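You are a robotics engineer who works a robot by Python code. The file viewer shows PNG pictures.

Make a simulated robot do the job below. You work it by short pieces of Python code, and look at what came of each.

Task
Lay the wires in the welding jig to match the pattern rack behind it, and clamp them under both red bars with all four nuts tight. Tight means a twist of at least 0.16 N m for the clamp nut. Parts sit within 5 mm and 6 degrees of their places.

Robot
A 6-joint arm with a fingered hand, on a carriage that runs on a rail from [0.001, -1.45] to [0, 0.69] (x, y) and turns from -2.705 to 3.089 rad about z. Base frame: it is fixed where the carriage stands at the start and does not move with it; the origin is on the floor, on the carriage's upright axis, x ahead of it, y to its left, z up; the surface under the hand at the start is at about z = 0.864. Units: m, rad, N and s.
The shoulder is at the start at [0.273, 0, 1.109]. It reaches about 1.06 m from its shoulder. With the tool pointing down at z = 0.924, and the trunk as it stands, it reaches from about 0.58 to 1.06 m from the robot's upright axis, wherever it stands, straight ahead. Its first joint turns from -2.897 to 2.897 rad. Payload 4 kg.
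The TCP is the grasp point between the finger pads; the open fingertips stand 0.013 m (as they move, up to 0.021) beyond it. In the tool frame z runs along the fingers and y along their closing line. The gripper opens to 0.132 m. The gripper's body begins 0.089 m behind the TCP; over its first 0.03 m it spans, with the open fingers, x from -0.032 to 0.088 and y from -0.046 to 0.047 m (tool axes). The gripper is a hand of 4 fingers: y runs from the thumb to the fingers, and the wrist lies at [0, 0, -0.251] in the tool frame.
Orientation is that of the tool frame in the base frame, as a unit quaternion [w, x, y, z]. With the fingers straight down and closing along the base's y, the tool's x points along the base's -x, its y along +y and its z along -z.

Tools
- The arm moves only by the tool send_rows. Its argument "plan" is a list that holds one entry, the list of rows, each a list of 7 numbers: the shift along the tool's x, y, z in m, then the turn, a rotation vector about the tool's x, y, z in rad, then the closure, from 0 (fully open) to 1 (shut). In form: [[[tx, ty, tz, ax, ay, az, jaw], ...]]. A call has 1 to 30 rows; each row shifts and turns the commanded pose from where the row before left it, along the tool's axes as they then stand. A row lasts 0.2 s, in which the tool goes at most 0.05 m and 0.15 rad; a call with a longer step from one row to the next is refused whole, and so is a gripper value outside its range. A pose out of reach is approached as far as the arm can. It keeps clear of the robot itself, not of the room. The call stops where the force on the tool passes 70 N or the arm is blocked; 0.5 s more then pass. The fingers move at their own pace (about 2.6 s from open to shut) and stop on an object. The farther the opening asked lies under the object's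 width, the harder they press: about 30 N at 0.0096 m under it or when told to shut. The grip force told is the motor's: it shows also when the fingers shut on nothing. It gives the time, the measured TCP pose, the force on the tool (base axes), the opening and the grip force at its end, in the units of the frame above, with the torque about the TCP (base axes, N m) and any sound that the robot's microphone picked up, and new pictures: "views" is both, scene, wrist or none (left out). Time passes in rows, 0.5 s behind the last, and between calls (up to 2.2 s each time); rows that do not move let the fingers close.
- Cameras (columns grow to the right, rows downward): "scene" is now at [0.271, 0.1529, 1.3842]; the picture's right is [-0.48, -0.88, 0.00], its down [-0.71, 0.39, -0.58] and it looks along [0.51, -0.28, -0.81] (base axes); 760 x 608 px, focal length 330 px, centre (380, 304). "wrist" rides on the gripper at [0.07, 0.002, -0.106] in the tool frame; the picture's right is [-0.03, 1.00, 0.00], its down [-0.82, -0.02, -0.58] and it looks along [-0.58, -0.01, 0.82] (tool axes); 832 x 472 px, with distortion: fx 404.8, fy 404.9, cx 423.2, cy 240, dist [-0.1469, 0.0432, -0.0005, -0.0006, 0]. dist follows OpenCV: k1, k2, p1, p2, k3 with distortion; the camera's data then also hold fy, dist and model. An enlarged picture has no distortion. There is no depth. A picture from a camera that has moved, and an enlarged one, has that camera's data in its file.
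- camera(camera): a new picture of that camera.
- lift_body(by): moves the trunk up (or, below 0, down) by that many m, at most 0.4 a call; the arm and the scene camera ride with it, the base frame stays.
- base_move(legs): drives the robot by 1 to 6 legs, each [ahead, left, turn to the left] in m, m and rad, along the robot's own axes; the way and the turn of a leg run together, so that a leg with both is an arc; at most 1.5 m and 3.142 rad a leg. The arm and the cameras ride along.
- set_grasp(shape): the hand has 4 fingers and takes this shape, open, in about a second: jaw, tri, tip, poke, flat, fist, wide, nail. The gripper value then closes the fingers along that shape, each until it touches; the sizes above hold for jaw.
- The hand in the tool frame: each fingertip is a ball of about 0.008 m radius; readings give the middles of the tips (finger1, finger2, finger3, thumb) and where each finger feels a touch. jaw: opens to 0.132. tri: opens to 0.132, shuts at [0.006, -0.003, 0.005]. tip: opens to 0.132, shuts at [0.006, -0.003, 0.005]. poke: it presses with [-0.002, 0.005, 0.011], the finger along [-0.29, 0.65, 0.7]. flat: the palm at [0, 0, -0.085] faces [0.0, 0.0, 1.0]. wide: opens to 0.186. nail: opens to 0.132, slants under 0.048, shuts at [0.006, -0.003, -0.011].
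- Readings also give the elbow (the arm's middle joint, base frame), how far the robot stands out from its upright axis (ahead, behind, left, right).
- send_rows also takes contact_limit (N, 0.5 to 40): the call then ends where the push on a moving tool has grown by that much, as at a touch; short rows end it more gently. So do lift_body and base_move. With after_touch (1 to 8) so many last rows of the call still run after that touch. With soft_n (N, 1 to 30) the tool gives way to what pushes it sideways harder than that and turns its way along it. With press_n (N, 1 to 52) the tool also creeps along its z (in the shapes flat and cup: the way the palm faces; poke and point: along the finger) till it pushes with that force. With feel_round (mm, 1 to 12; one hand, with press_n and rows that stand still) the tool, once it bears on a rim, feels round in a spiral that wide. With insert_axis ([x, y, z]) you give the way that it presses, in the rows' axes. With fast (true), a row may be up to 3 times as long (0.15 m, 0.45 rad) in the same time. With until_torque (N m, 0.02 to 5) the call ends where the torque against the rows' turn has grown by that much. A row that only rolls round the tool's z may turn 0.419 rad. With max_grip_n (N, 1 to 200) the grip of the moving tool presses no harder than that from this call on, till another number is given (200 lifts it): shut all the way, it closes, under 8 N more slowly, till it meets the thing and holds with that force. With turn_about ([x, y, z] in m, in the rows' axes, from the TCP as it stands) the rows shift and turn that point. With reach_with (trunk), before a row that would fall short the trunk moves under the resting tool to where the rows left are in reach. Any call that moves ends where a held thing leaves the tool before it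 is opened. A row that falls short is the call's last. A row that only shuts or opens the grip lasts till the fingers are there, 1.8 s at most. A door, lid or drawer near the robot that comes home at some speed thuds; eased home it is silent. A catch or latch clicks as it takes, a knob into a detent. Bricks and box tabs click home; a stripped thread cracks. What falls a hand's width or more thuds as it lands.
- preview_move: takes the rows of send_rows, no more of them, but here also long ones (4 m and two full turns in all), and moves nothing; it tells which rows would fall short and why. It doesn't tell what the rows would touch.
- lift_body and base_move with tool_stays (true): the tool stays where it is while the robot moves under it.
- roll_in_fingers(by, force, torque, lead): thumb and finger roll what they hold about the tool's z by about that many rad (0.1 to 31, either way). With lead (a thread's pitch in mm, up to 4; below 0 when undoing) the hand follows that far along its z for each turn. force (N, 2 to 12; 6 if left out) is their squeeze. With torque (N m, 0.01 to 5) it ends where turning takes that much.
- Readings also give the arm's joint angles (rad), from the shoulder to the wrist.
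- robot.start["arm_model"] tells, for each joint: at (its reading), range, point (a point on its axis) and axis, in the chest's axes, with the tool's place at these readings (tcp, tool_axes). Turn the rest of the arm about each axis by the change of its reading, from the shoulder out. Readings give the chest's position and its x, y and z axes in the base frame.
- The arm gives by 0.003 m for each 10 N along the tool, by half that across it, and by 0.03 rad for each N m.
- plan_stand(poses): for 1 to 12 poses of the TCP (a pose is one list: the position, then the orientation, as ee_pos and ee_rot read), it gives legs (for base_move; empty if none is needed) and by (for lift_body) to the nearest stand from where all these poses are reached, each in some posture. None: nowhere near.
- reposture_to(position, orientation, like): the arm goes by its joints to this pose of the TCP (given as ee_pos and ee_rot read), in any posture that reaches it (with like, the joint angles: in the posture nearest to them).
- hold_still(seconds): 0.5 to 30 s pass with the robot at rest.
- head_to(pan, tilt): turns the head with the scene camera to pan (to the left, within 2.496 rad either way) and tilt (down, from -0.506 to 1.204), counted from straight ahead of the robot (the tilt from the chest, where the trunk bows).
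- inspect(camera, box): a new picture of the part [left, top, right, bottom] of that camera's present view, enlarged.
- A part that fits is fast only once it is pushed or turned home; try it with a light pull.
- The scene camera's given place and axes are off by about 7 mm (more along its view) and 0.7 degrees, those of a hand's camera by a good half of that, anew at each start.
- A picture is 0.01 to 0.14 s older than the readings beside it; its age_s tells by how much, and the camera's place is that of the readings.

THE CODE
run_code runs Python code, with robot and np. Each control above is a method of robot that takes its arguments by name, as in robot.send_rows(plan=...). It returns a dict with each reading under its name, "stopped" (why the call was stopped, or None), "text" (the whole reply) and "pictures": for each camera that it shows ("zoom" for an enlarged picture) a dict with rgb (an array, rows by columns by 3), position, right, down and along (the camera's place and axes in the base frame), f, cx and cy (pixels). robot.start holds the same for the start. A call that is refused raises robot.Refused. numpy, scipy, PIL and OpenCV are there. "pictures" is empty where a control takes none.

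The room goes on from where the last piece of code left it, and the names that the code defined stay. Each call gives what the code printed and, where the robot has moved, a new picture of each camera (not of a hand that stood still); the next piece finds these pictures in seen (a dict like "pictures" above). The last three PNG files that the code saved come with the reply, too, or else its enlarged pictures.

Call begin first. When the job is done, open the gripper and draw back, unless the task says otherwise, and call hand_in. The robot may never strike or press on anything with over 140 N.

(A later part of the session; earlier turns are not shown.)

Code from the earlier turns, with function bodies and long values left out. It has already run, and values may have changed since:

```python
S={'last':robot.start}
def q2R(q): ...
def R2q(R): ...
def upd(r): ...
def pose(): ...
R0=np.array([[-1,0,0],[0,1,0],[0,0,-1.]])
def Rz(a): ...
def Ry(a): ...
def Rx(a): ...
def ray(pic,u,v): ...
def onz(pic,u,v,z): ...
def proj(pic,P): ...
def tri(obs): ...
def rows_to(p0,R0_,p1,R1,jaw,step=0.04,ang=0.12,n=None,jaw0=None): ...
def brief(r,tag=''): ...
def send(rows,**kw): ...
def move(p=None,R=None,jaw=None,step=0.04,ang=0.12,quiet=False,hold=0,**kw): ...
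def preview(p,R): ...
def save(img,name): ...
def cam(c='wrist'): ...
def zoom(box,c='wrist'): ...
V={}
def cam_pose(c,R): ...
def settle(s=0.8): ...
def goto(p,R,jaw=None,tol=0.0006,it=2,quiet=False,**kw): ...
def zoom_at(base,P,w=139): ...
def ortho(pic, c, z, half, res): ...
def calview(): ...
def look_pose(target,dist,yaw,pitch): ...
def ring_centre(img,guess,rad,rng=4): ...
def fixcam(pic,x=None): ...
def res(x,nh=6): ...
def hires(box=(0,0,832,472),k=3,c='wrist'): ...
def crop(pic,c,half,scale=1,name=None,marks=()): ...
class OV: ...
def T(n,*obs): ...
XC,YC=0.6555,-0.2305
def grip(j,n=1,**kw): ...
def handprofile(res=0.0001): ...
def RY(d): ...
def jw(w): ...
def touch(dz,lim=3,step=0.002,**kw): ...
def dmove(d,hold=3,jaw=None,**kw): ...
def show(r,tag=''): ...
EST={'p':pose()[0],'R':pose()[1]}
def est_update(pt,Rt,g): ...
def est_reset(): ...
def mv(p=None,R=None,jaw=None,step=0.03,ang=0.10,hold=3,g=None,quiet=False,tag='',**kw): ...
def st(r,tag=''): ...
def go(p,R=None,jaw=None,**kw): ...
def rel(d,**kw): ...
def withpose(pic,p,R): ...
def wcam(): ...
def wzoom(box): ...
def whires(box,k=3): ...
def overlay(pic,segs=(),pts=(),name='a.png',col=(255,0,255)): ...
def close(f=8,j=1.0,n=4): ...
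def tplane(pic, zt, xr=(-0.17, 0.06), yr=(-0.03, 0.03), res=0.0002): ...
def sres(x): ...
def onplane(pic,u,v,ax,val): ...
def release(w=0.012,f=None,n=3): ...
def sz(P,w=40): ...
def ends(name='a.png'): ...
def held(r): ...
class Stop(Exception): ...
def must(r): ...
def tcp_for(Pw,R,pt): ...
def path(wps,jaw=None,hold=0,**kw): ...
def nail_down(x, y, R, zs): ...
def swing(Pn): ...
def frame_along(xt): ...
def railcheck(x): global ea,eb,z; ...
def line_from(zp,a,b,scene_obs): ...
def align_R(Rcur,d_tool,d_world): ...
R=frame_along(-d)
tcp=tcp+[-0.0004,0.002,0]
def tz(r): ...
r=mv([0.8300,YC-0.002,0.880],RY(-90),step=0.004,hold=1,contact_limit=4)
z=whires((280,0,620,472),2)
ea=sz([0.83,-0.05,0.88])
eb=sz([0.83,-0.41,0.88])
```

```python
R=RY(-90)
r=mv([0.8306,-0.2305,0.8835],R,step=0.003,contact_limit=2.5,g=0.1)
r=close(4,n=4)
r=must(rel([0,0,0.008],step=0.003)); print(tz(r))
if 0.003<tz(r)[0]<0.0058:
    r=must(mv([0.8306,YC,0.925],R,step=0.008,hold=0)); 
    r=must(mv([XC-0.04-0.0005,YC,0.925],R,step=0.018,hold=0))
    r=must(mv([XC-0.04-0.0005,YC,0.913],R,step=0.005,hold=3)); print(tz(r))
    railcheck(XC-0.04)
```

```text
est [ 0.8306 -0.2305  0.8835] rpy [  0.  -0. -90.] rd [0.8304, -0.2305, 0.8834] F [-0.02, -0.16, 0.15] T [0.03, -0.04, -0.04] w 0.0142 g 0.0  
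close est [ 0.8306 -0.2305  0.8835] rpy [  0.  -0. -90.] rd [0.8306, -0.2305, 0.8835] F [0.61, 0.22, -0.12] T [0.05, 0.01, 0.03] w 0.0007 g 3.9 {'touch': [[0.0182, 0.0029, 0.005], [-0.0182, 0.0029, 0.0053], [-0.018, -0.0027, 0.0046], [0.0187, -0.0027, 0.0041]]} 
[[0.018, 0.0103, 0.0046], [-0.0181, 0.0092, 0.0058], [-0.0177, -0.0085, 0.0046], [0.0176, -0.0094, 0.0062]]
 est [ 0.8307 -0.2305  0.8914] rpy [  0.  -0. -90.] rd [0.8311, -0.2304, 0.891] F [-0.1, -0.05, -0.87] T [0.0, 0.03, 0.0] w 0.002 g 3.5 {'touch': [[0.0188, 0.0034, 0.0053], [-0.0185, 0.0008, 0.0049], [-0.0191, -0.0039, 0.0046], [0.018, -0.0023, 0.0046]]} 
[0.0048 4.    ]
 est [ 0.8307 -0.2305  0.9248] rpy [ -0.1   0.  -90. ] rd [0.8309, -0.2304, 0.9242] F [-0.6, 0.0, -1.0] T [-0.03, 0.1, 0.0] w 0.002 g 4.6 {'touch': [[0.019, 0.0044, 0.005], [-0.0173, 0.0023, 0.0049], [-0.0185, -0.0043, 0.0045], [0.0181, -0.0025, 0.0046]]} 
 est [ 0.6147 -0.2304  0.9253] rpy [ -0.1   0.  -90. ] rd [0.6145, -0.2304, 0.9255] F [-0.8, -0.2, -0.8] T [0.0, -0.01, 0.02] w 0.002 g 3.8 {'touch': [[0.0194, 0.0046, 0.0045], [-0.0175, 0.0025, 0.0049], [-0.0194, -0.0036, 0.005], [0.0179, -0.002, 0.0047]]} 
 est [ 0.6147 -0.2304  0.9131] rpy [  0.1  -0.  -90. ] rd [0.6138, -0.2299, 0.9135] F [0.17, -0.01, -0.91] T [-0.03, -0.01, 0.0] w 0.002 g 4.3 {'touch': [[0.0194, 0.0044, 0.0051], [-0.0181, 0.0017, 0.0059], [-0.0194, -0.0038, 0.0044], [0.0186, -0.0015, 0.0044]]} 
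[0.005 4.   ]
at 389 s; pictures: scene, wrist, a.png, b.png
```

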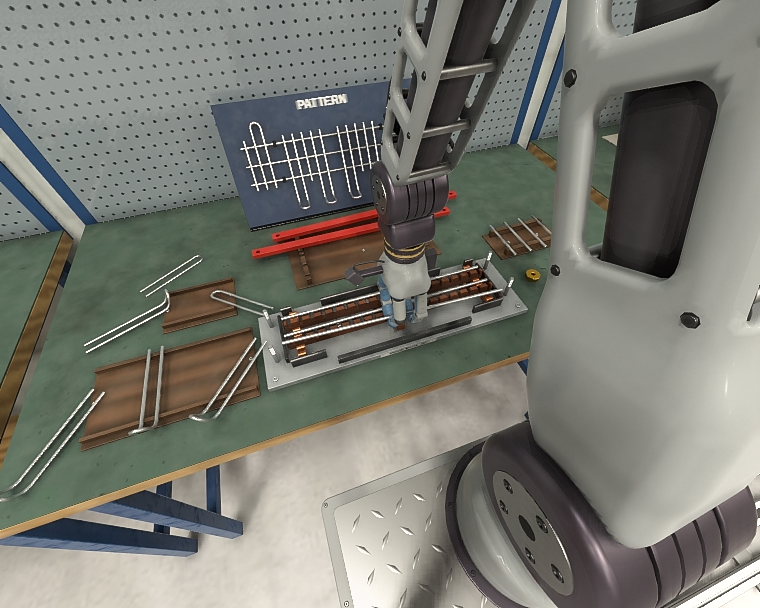

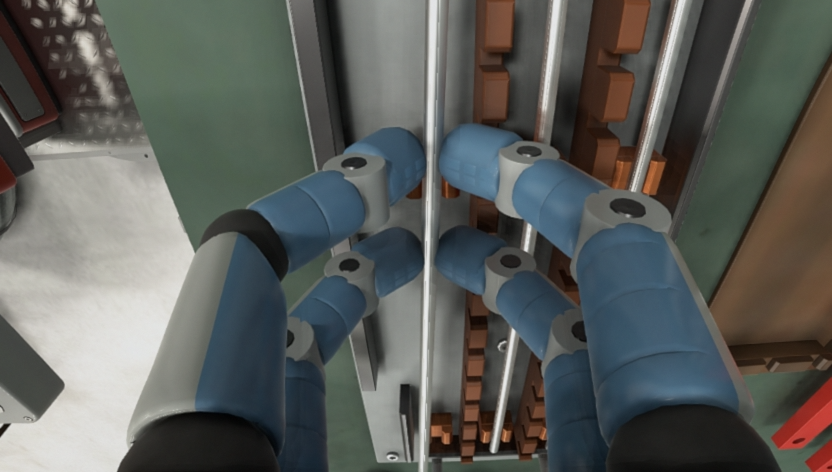

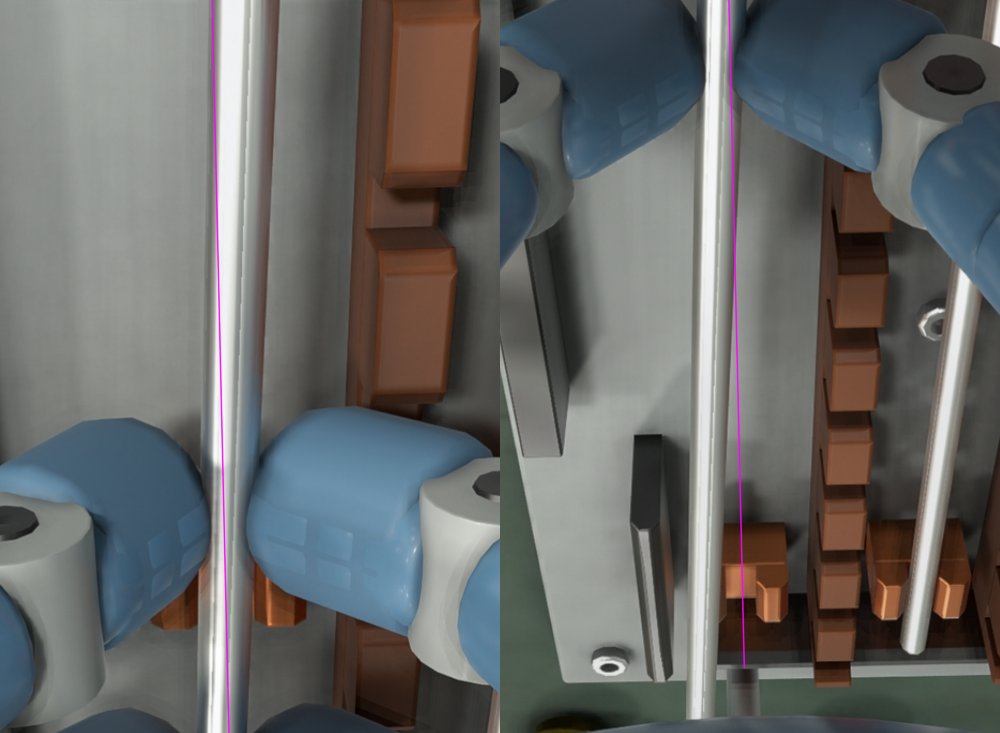

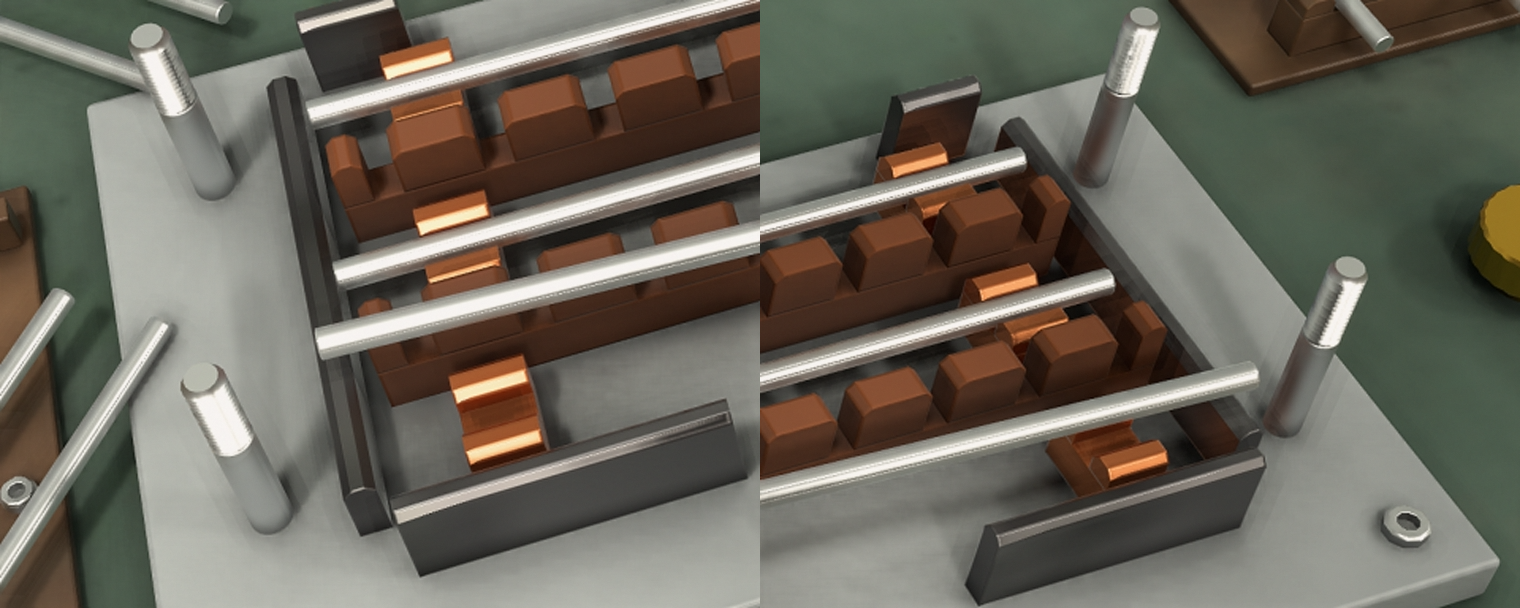

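```python
r=must(mv([XC-0.04,YC,0.925],R,step=0.006,hold=0,quiet=True))
r=must(mv([0.8306,YC,0.925],R,step=0.018,hold=0,quiet=True))
r=must(mv([0.8306,YC,0.893],R,step=0.008,hold=2))
r=close(5,n=5)
z=whires((280,0,620,472),2)
overlay(z,[([0.8306,0,0.888],[0.8306,-0.4405,0.888])]);
```

```text
est [ 0.8305 -0.2302  0.8928] rpy [ -0.1   0.  -90. ] rd [0.8301, -0.2294, 0.8922] F [0.02, 0.27, -0.94] T [0.0, -0.03, -0.03] w 0.0007 g 4.4 {'touch': [[0.0185, 0.0031, 0.0048], [-0.0183, 0.0019, 0.0045], [-0.0187, -0.0036, 0.0049], [0.0181, -0.0027, 0.0053]]} 
close est [ 0.8305 -0.2302  0.8928] rpy [ -0.1   0.  -90. ] rd [0.8302, -0.2293, 0.8923] F [-0.05, 0.11, -0.93] T [0.01, -0.05, 0.02] w 0.0014 g 5.2 {'touch': [[0.0193, 0.0041, 0.0059], [-0.0182, 0.0017, 0.0059], [-0.0194, -0.0039, 0.0047], [0.0179, -0.0026, 0.0051]]} 
[[0.0175, 0.0092, 0.0056], [-0.0181, 0.0073, 0.0053], [-0.0186, -0.0093, 0.0044], [0.0184, -0.0079, 0.0043]]
at 395 s; pictures: scene, wrist, a.png
```

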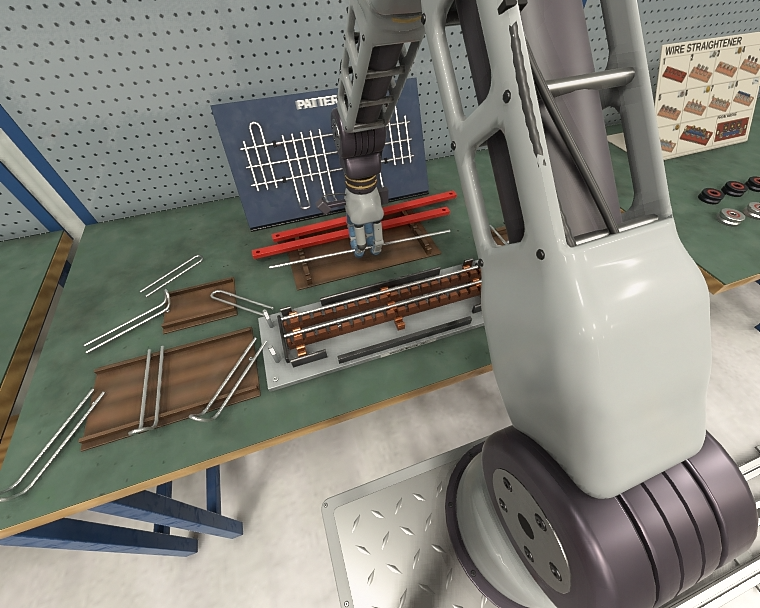

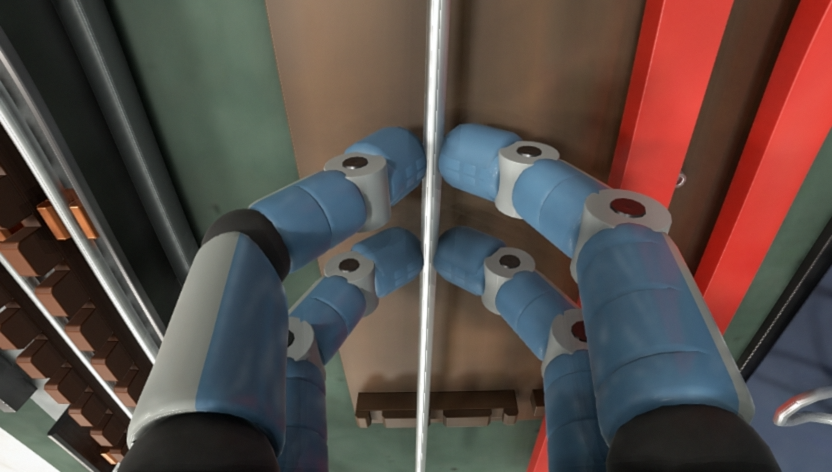

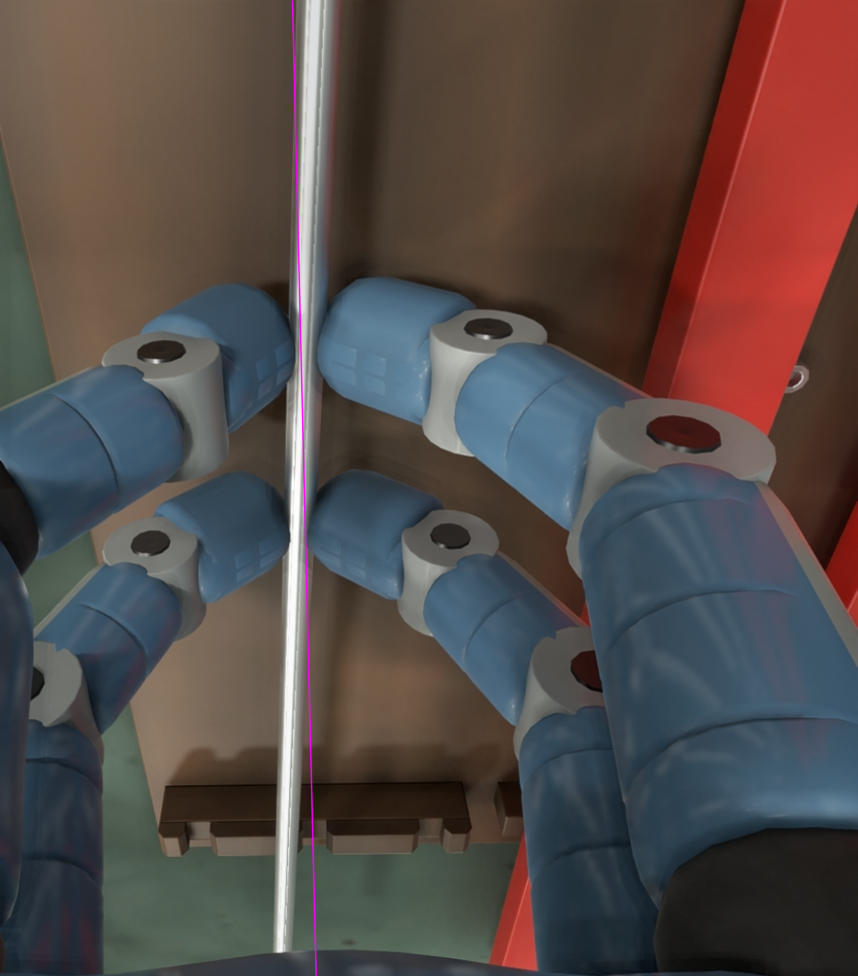

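```python
release(0.014)
must(go([0.8304,YC,0.903],RY(-90),step=0.01))
z=whires((280,0,620,472),2)
overlay(z,[([0.8306,0,0.8795],[0.8306,-0.4405,0.8795])],[[0.8306,-0.4405,0.8795]]);
```

```text
open est [ 0.8305 -0.2302  0.8928] rpy [ -0.1   0.  -90. ] rd [0.8301, -0.2293, 0.8925] F [-0.16, -0.11, -0.45] T [0.01, 0.01, -0.03] w 0.0136 g 0.0  
 est [ 0.8302 -0.2304  0.903 ] rpy [ -0.1  -0.  -90. ] rd [0.8294, -0.2302, 0.903] F [0.07, 0.2, -0.16] T [-0.01, -0.04, 0.01] w 0.0136 g 0.0
at 398 s; pictures: scene, wrist, a.png
```

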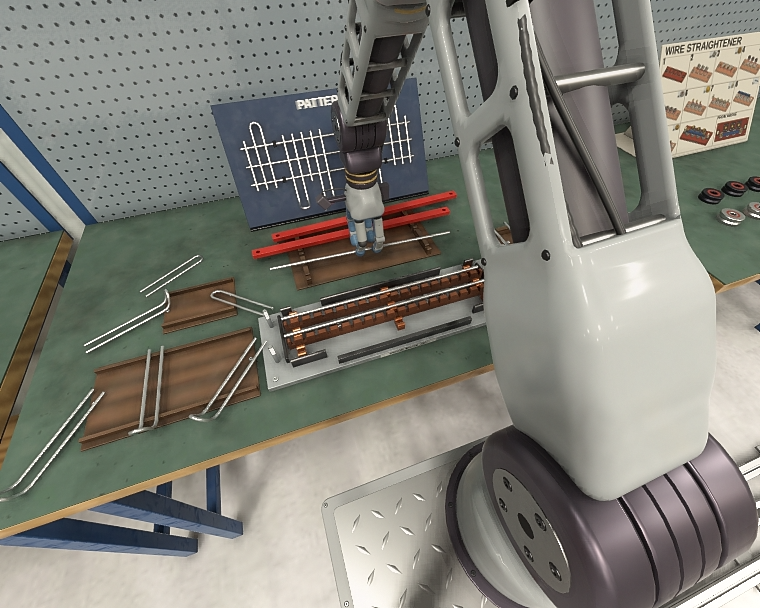

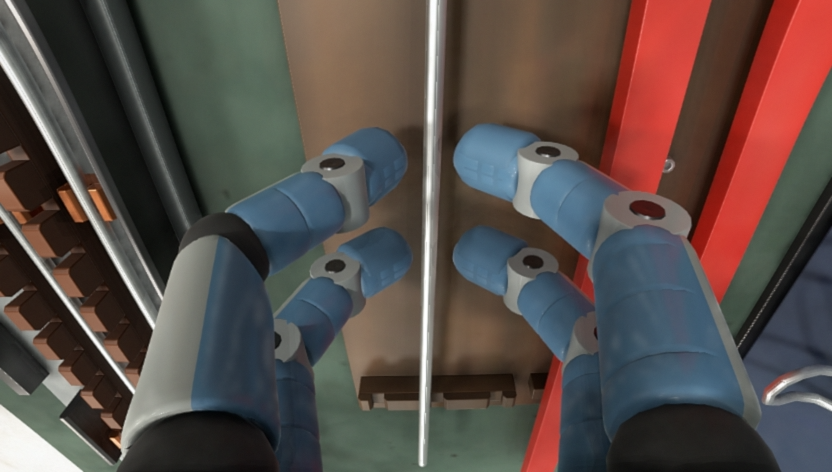

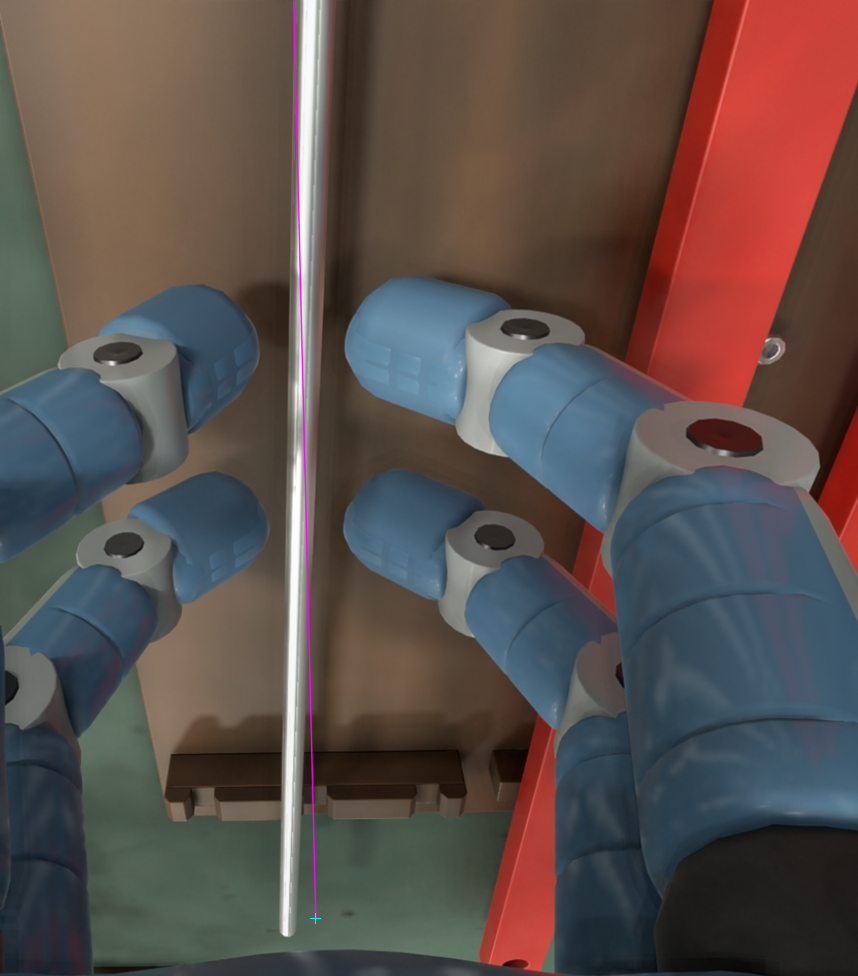

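```python
zr=0.8855
A=onz(z,314,5,zr);B=onz(z,287,933,zr); d=(B-A)/np.linalg.norm(B-A); print(A,B,np.degrees(np.arctan2(d[0],-d[1])))
mid=B-d*0.21; R=frame_along(-d); print(mid)
tcp=mid-R@[0,0.0005,0.0040]
must(go(tcp+[0,0,0.014],R,step=0.01,quiet=True))
r=mv(tcp,R,step=0.003,contact_limit=2.5,g=0.1)
r=close(5,n=4)
r=must(rel([0,0,0.008],step=0.003)); print(tz(r))
if 0.003<tz(r)[0]<0.006:
    R=RY(-90)
    r=must(mv([0.8306,YC,0.925],R,step=0.005,ang=0.008,hold=1)); print(tz(r))
    r=must(mv([XC-0.04-0.0005,YC,0.925],R,step=0.018,hold=0))
    r=must(mv([XC-0.04-0.0005,YC,0.913],R,step=0.005,hold=3)); print(tz(r))
    railcheck(XC-0.04)
```

```text
[ 0.8334 -0.1659  0.8855] [ 0.8204 -0.4375  0.8855] -2.749997558227574
[ 0.8304 -0.2277  0.8855]
 est [ 0.83   -0.2278  0.8894] rpy [  0.   -0.  -92.8] rd [0.8307, -0.2291, 0.8888] F [0.27, 0.11, -0.42] T [0.05, 0.01, 0.01] w 0.0136 g 0.1  
close est [ 0.83   -0.2278  0.8894] rpy [  0.   -0.  -92.8] rd [0.8306, -0.2291, 0.8885] F [0.07, -0.16, 0.32] T [-0.01, 0.03, 0.0] w 0.0012 g 5.3 {'touch': [[0.0177, 0.0037, 0.0051], [-0.0191, 0.0041, 0.0047], [-0.0183, -0.0017, 0.0046], [0.0182, -0.0012, 0.005]]} 
[[0.0181, 0.009, 0.0055], [-0.0181, 0.0094, 0.0047], [-0.018, -0.0085, 0.0045], [0.0183, -0.0078, 0.0053]]
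 est [ 0.8299 -0.2281  0.8975] rpy [  0.   -0.1 -92.9] rd [0.8297, -0.2289, 0.8976] F [-0.15, 0.26, -1.33] T [0.03, -0.02, 0.02] w 0.0012 g 5.1 {'touch': [[0.0172, 0.0035, 0.0047], [-0.0189, 0.0041, 0.0047], [-0.0182, -0.0022, 0.0054], [0.0192, -0.0022, 0.0055]]} 
[0.0051 4.    ]
 est [ 0.8304 -0.2303  0.9246] rpy [ -0.    0.1 -90. ] rd [0.8299, -0.2298, 0.9234] F [-0.4, 0.2, -0.9] T [0.01, -0.02, 0.04] w 0.0012 g 5.2 {'touch': [[0.0179, 0.0045, 0.005], [-0.0187, 0.0051, 0.0051], [-0.018, -0.0019, 0.0045], [0.0188, -0.0021, 0.0055]]} 
[0.005 4.   ]
 est [ 0.6146 -0.2304  0.9249] rpy [  0.    0.1 -89.9] rd [0.6143, -0.2303, 0.9248] F [0.0, 0.4, -0.7] T [-0.03, 0.0, -0.04] w 0.0007 g 5.1 {'touch': [[0.017, 0.0042, 0.0061], [-0.0183, 0.004, 0.005], [-0.0183, -0.0021, 0.0046], [0.018, -0.0015, 0.0064]]} 
 est [ 0.6151 -0.2306  0.9126] rpy [ -0.1   0.1 -90. ] rd [0.6154, -0.2308, 0.9114] F [-0.03, 0.24, -0.84] T [0.03, -0.01, 0.04] w 0.0007 g 5.6 {'touch': [[0.0177, 0.004, 0.0062], [-0.0183, 0.0044, 0.0054], [-0.0185, -0.0017, 0.0042], [0.0178, -0.0028, 0.0066]]} 
[0.0056 4.    ]
at 410 s; pictures: scene, wrist, a.png, b.png
```

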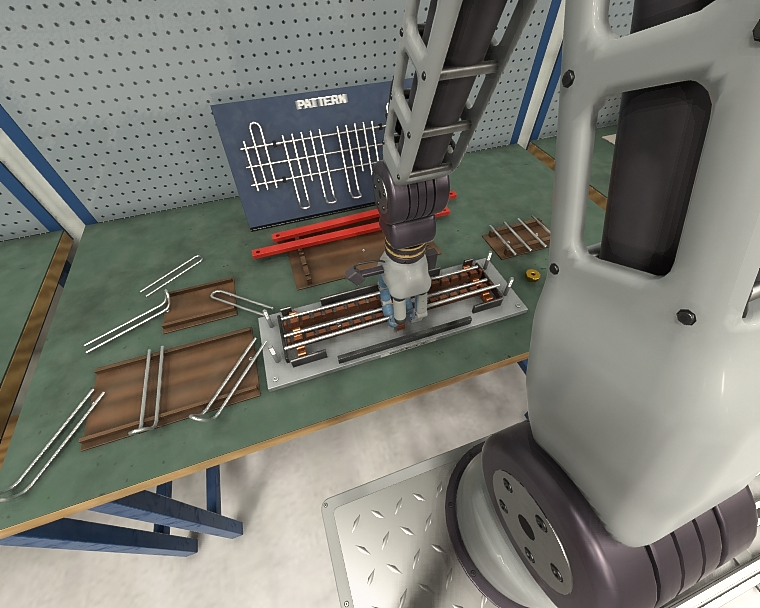

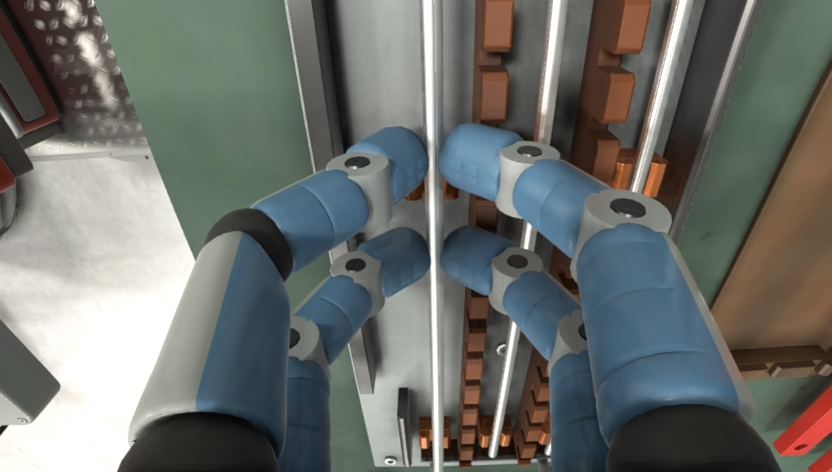

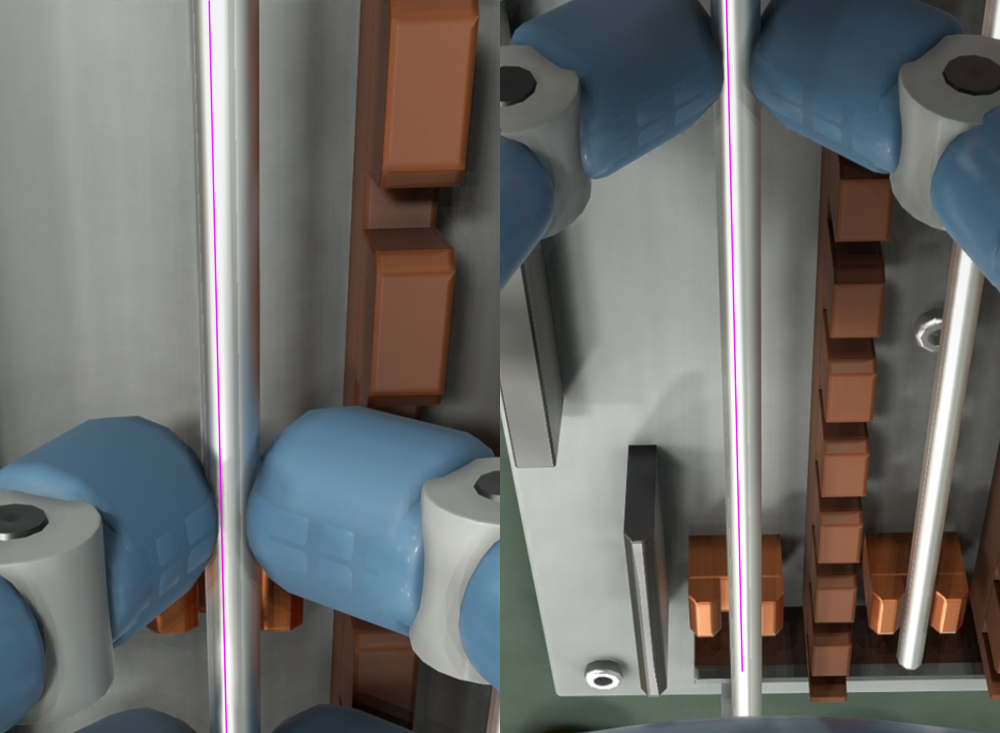

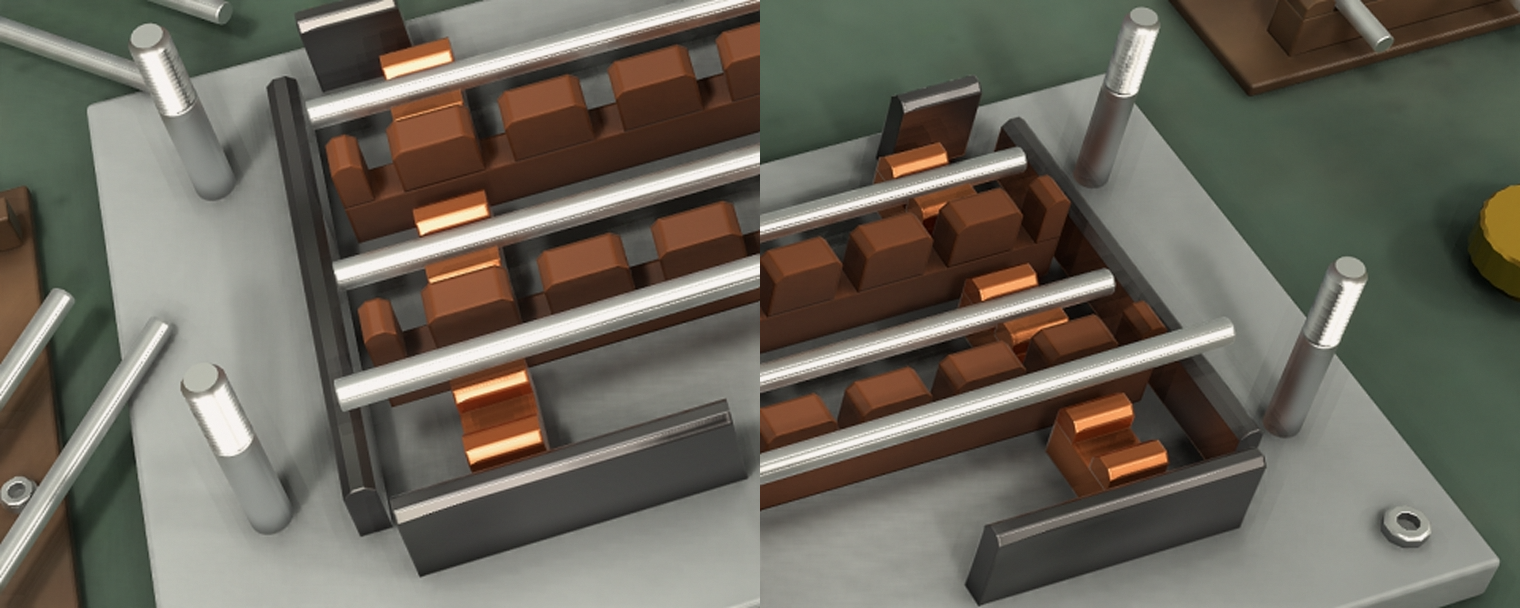

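```python
L=onplane(ea,339,395,0,XC-0.04+0.001);Rr=onplane(eb,470,330,0,XC-0.04+0.0015); print(L,Rr)
dy=YC-(L[1]+Rr[1])/2; dy=dy+0.0003; print(dy)
p=EST['p']+[-0.001,np.clip(dy,-0.004,0.004),0]; p[2]=0.9098
r=mv(p,EST['R'],step=0.0015,hold=2,contact_limit=2.5,g=0)
if held(r):
    release(0.012)
    rel([0,0,0.05],R=RY(-90),step=0.015)
ends()
```

```text
[ 0.6165 -0.0194  0.9026] [ 0.617  -0.4375  0.9094]
-0.0017126465134650274
 est [ 0.6141 -0.2323  0.9098] rpy [ -0.1   0.1 -90. ] rd [0.615, -0.2334, 0.91] F [0.05, -0.63, -0.75] T [0.04, -0.02, 0.01] w 0.0007 g 4.8 {'touch': [[0.0179, 0.004, 0.0058], [-0.0185, 0.0034, 0.0042], [-0.0183, -0.0015, 0.0047], [0.0178, -0.0015, 0.0056]]} 
open est [ 0.6141 -0.2323  0.9098] rpy [ -0.1   0.1 -90. ] rd [0.615, -0.2334, 0.91] F [-0.09, 0.01, -0.53] T [0.0, 0.0, 0.01] w 0.0116 g 0.0  
 est [ 0.614  -0.2323  0.9598] rpy [ -0.    0.  -89.9] rd [0.6136, -0.2323, 0.9596] F [-0.08, -0.17, 0.54] T [-0.02, -0.02, 0.01] w 0.0116 g 0.0
at 415 s; pictures: scene, wrist, a.png
```

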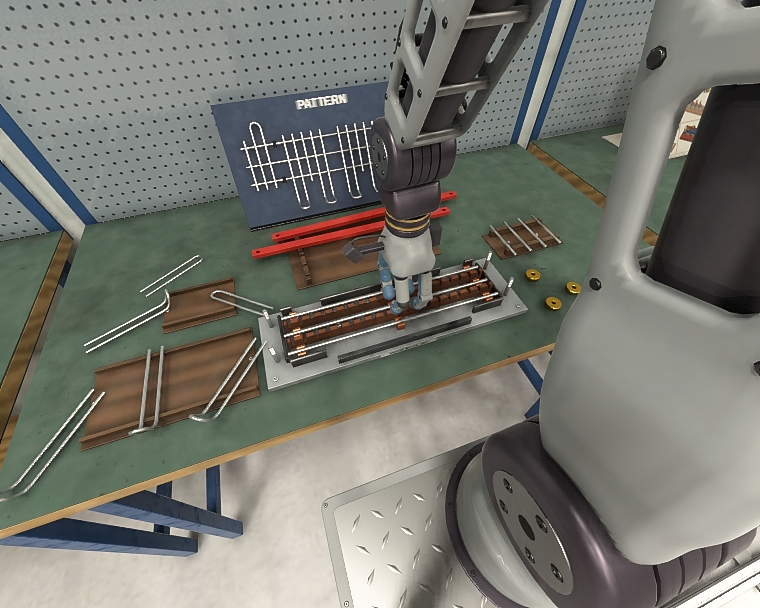

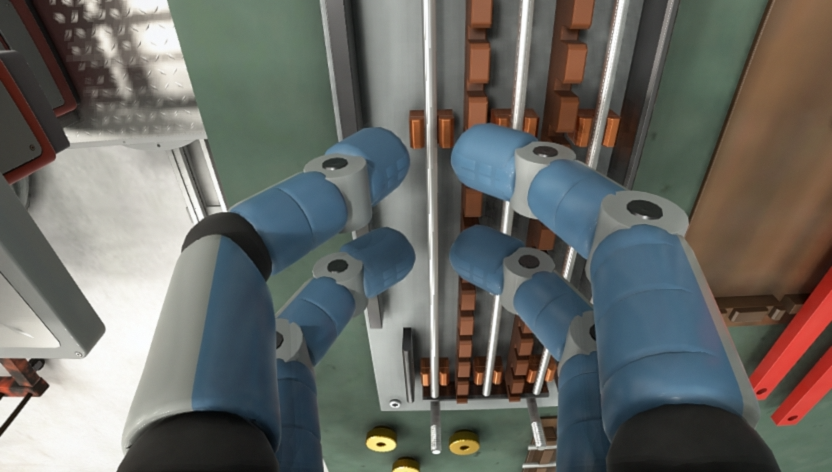

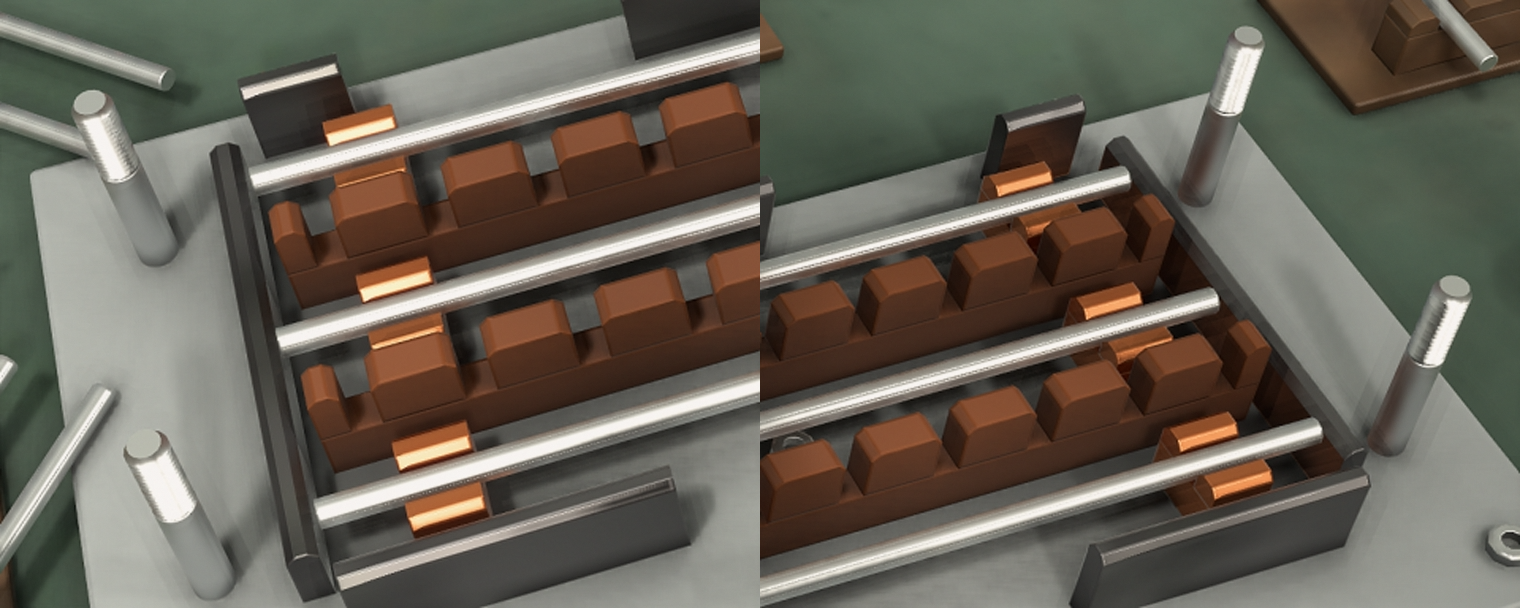

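```python
upd(robot.set_grasp(shape='wide')); S['jaw']=0
must(go([0.64,-0.42,1.04],RY(-45),quiet=True))
p,R=look_pose([0.72,-0.60,0.875],0.30,0,0.0); print(p,preview(p,R)[:60])
must(go(p,R)); V['s1']=whires((170,0,680,360),3)
p,R=look_pose([0.72,-0.60,0.875],0.30,0,0.6); print(p,preview(p,R)[:60])
must(go(p,R)); V['s2']=whires((170,0,680,360),3)
s1=OV(V['s1'],[0.77,-0.59],0.88,(0.075,0.075),0.0002); s2=OV(V['s2'],[0.77,-0.59],0.88,(0.075,0.075),0.0002)
save(np.hstack([s1.im,s2.im]),'a.png')
```

```text
[ 0.6168 -0.598   1.0139] every row is in reach
fingertips at the last pose, as now be
 est [ 0.6172 -0.5978  1.0138] rpy [-0. -0.  0.] rd [0.6182, -0.5972, 1.0135] F [0.27, 0.29, -0.21] T [-0.01, -0.02, -0.03] w 0.1845 g 0.1  
[ 0.7133 -0.598   1.0479] every row is in reach
fingertips at the last pose, as now be
 est [ 0.7132 -0.5979  1.0479] rpy [-0.1 34.5  0. ] rd [0.7131, -0.5975, 1.0477] F [-0.28, -0.17, 0.06] T [0.01, 0.0, -0.01] w 0.1845 g 0.0
at 425 s; pictures: scene, wrist, a.png
```

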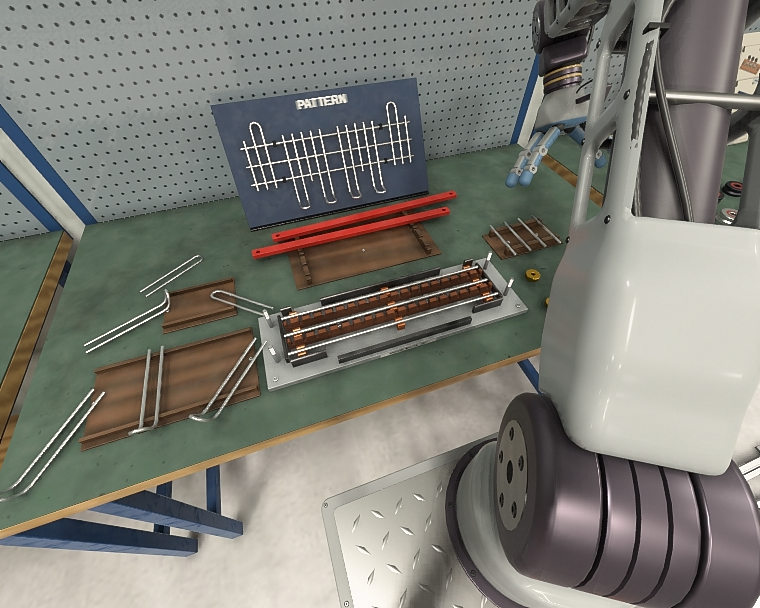

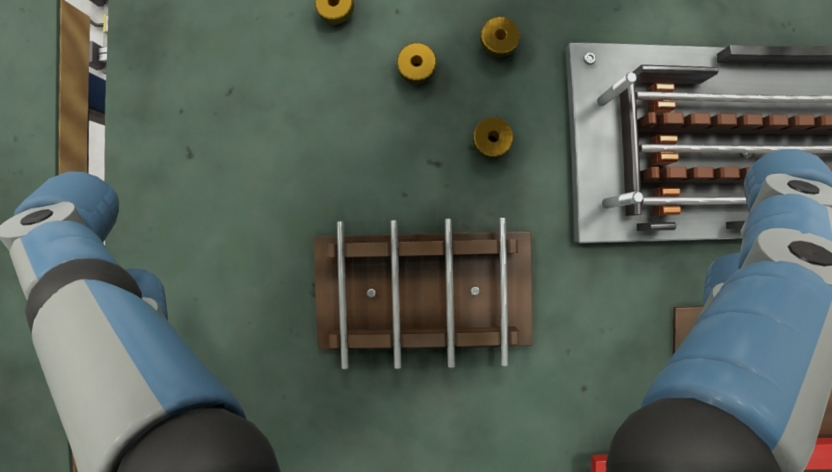

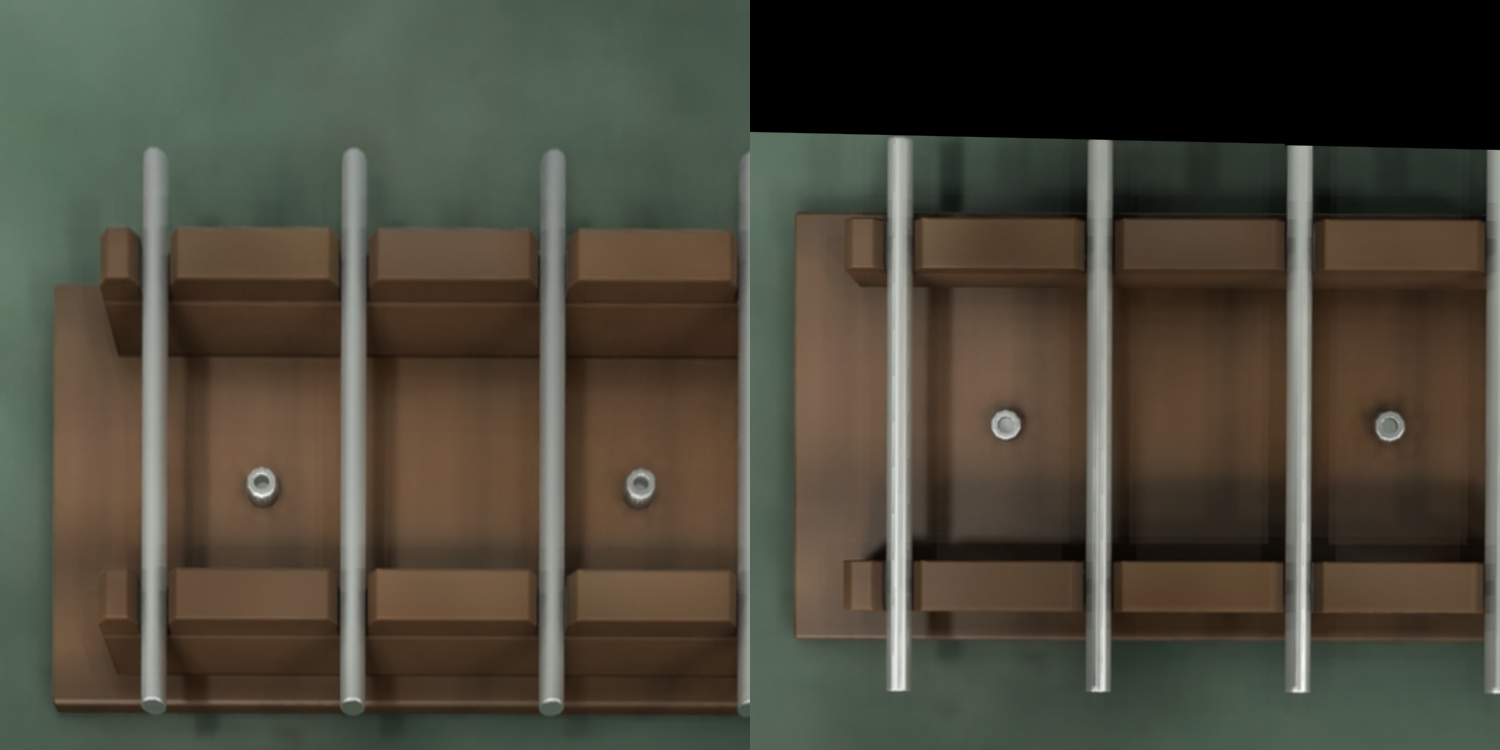

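```python
SW=[]
for i,(u1,u2) in enumerate([(153.5,148),(352.5,348),(551.5,547)]):
    SW.append(T('short near end %d'%i,s1.o(u1,705+i*0.7),s2.o(u2,690+i*0.7)))
print(s2.at(150,138,SW[0][2]))
T('screw',s1.o(262,482),s2.o(256,424))
T('rib top',s1.o(250,594),s2.o(248,586));T('rib top far',s1.o(250,254),s2.o(248,244))
n1=OV(V['s1'],[0.59,-0.61],0.88,(0.09,0.09),0.00025); n2=OV(V['s2'],[0.59,-0.61],0.88,(0.09,0.09),0.00025)
save(np.hstack([n1.im,n2.im]),'a.png')
```

```text
short near end 0 [ 0.7069 -0.5443  0.8756] [0.5 0.5]
short near end 1 [ 0.7067 -0.5848  0.8756] [0.4 0.4]
short near end 2 [ 0.7065 -0.6253  0.8756] [0.5 0.5]
[ 0.8189 -0.5442  0.8756]
screw [ 0.7626 -0.5648  0.8631] [0.4 0.4]
rib top [ 0.7279 -0.5645  0.8777] [0.2 0.2]
rib top far [ 0.7969 -0.5645  0.8773] [0.2 0.2]
at 425 s; pictures: a.png
```

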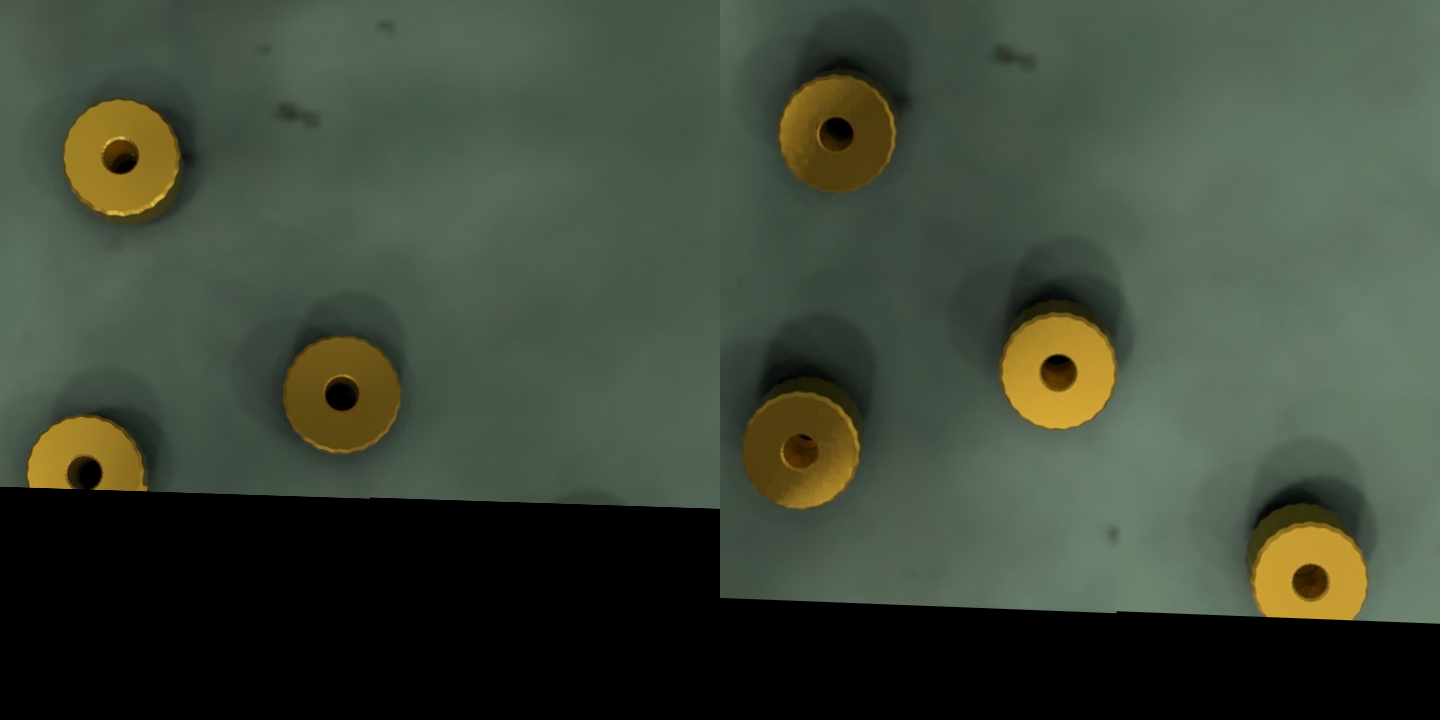

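```python
T('speck',n1.o(288,111),n2.o(283,54));T('speck',n1.o(311,119),n2.o(306,63))
NUT=[T('nut',n1.o(120.5,155.5),n2.o(115.5,134)),T('nut',n1.o(342,393),n2.o(338.5,372.5)),T('nut',n1.o(84.5,473),n2.o(79.5,451.5))]
print(n2.at(590.5,582,NUT[0][2]))
upd(robot.set_grasp(shape='jaw')); S['jaw']=0
must(go([0.7626,-0.545,0.96],R0,jaw=jw(0.012),quiet=True))
must(go([0.7626,-0.545,0.902],R0,step=0.015))
z=whires((280,0,620,400),2)
overlay(z,[([0.7075,-0.545,0.879],[0.8175,-0.545,0.879])],[[0.7075,-0.545,0.879],[0.8175,-0.545,0.879],[0.7626,-0.565,0.8665]]);
```

```text
speck [ 0.6624 -0.5908  0.8564] [0.6 0.6]
speck [ 0.66   -0.597   0.8568] [0.7 0.7]
nut [ 0.6444 -0.5479  0.8713] [0.5 0.5]
nut [ 0.583  -0.6053  0.8712] [0.5 0.5]
nut [ 0.5623 -0.5384  0.8703] [0.4 0.4]
[ 0.5291 -0.6696  0.8713]
 est [ 0.7625 -0.5449  0.9018] rpy [ 0.1 -0.   0. ] rd [0.7621, -0.5445, 0.9013] F [0.11, -0.09, -0.43] T [0.0, 0.01, 0.02] w 0.0112 g 0.0
at 432 s; pictures: scene, wrist, a.png
```

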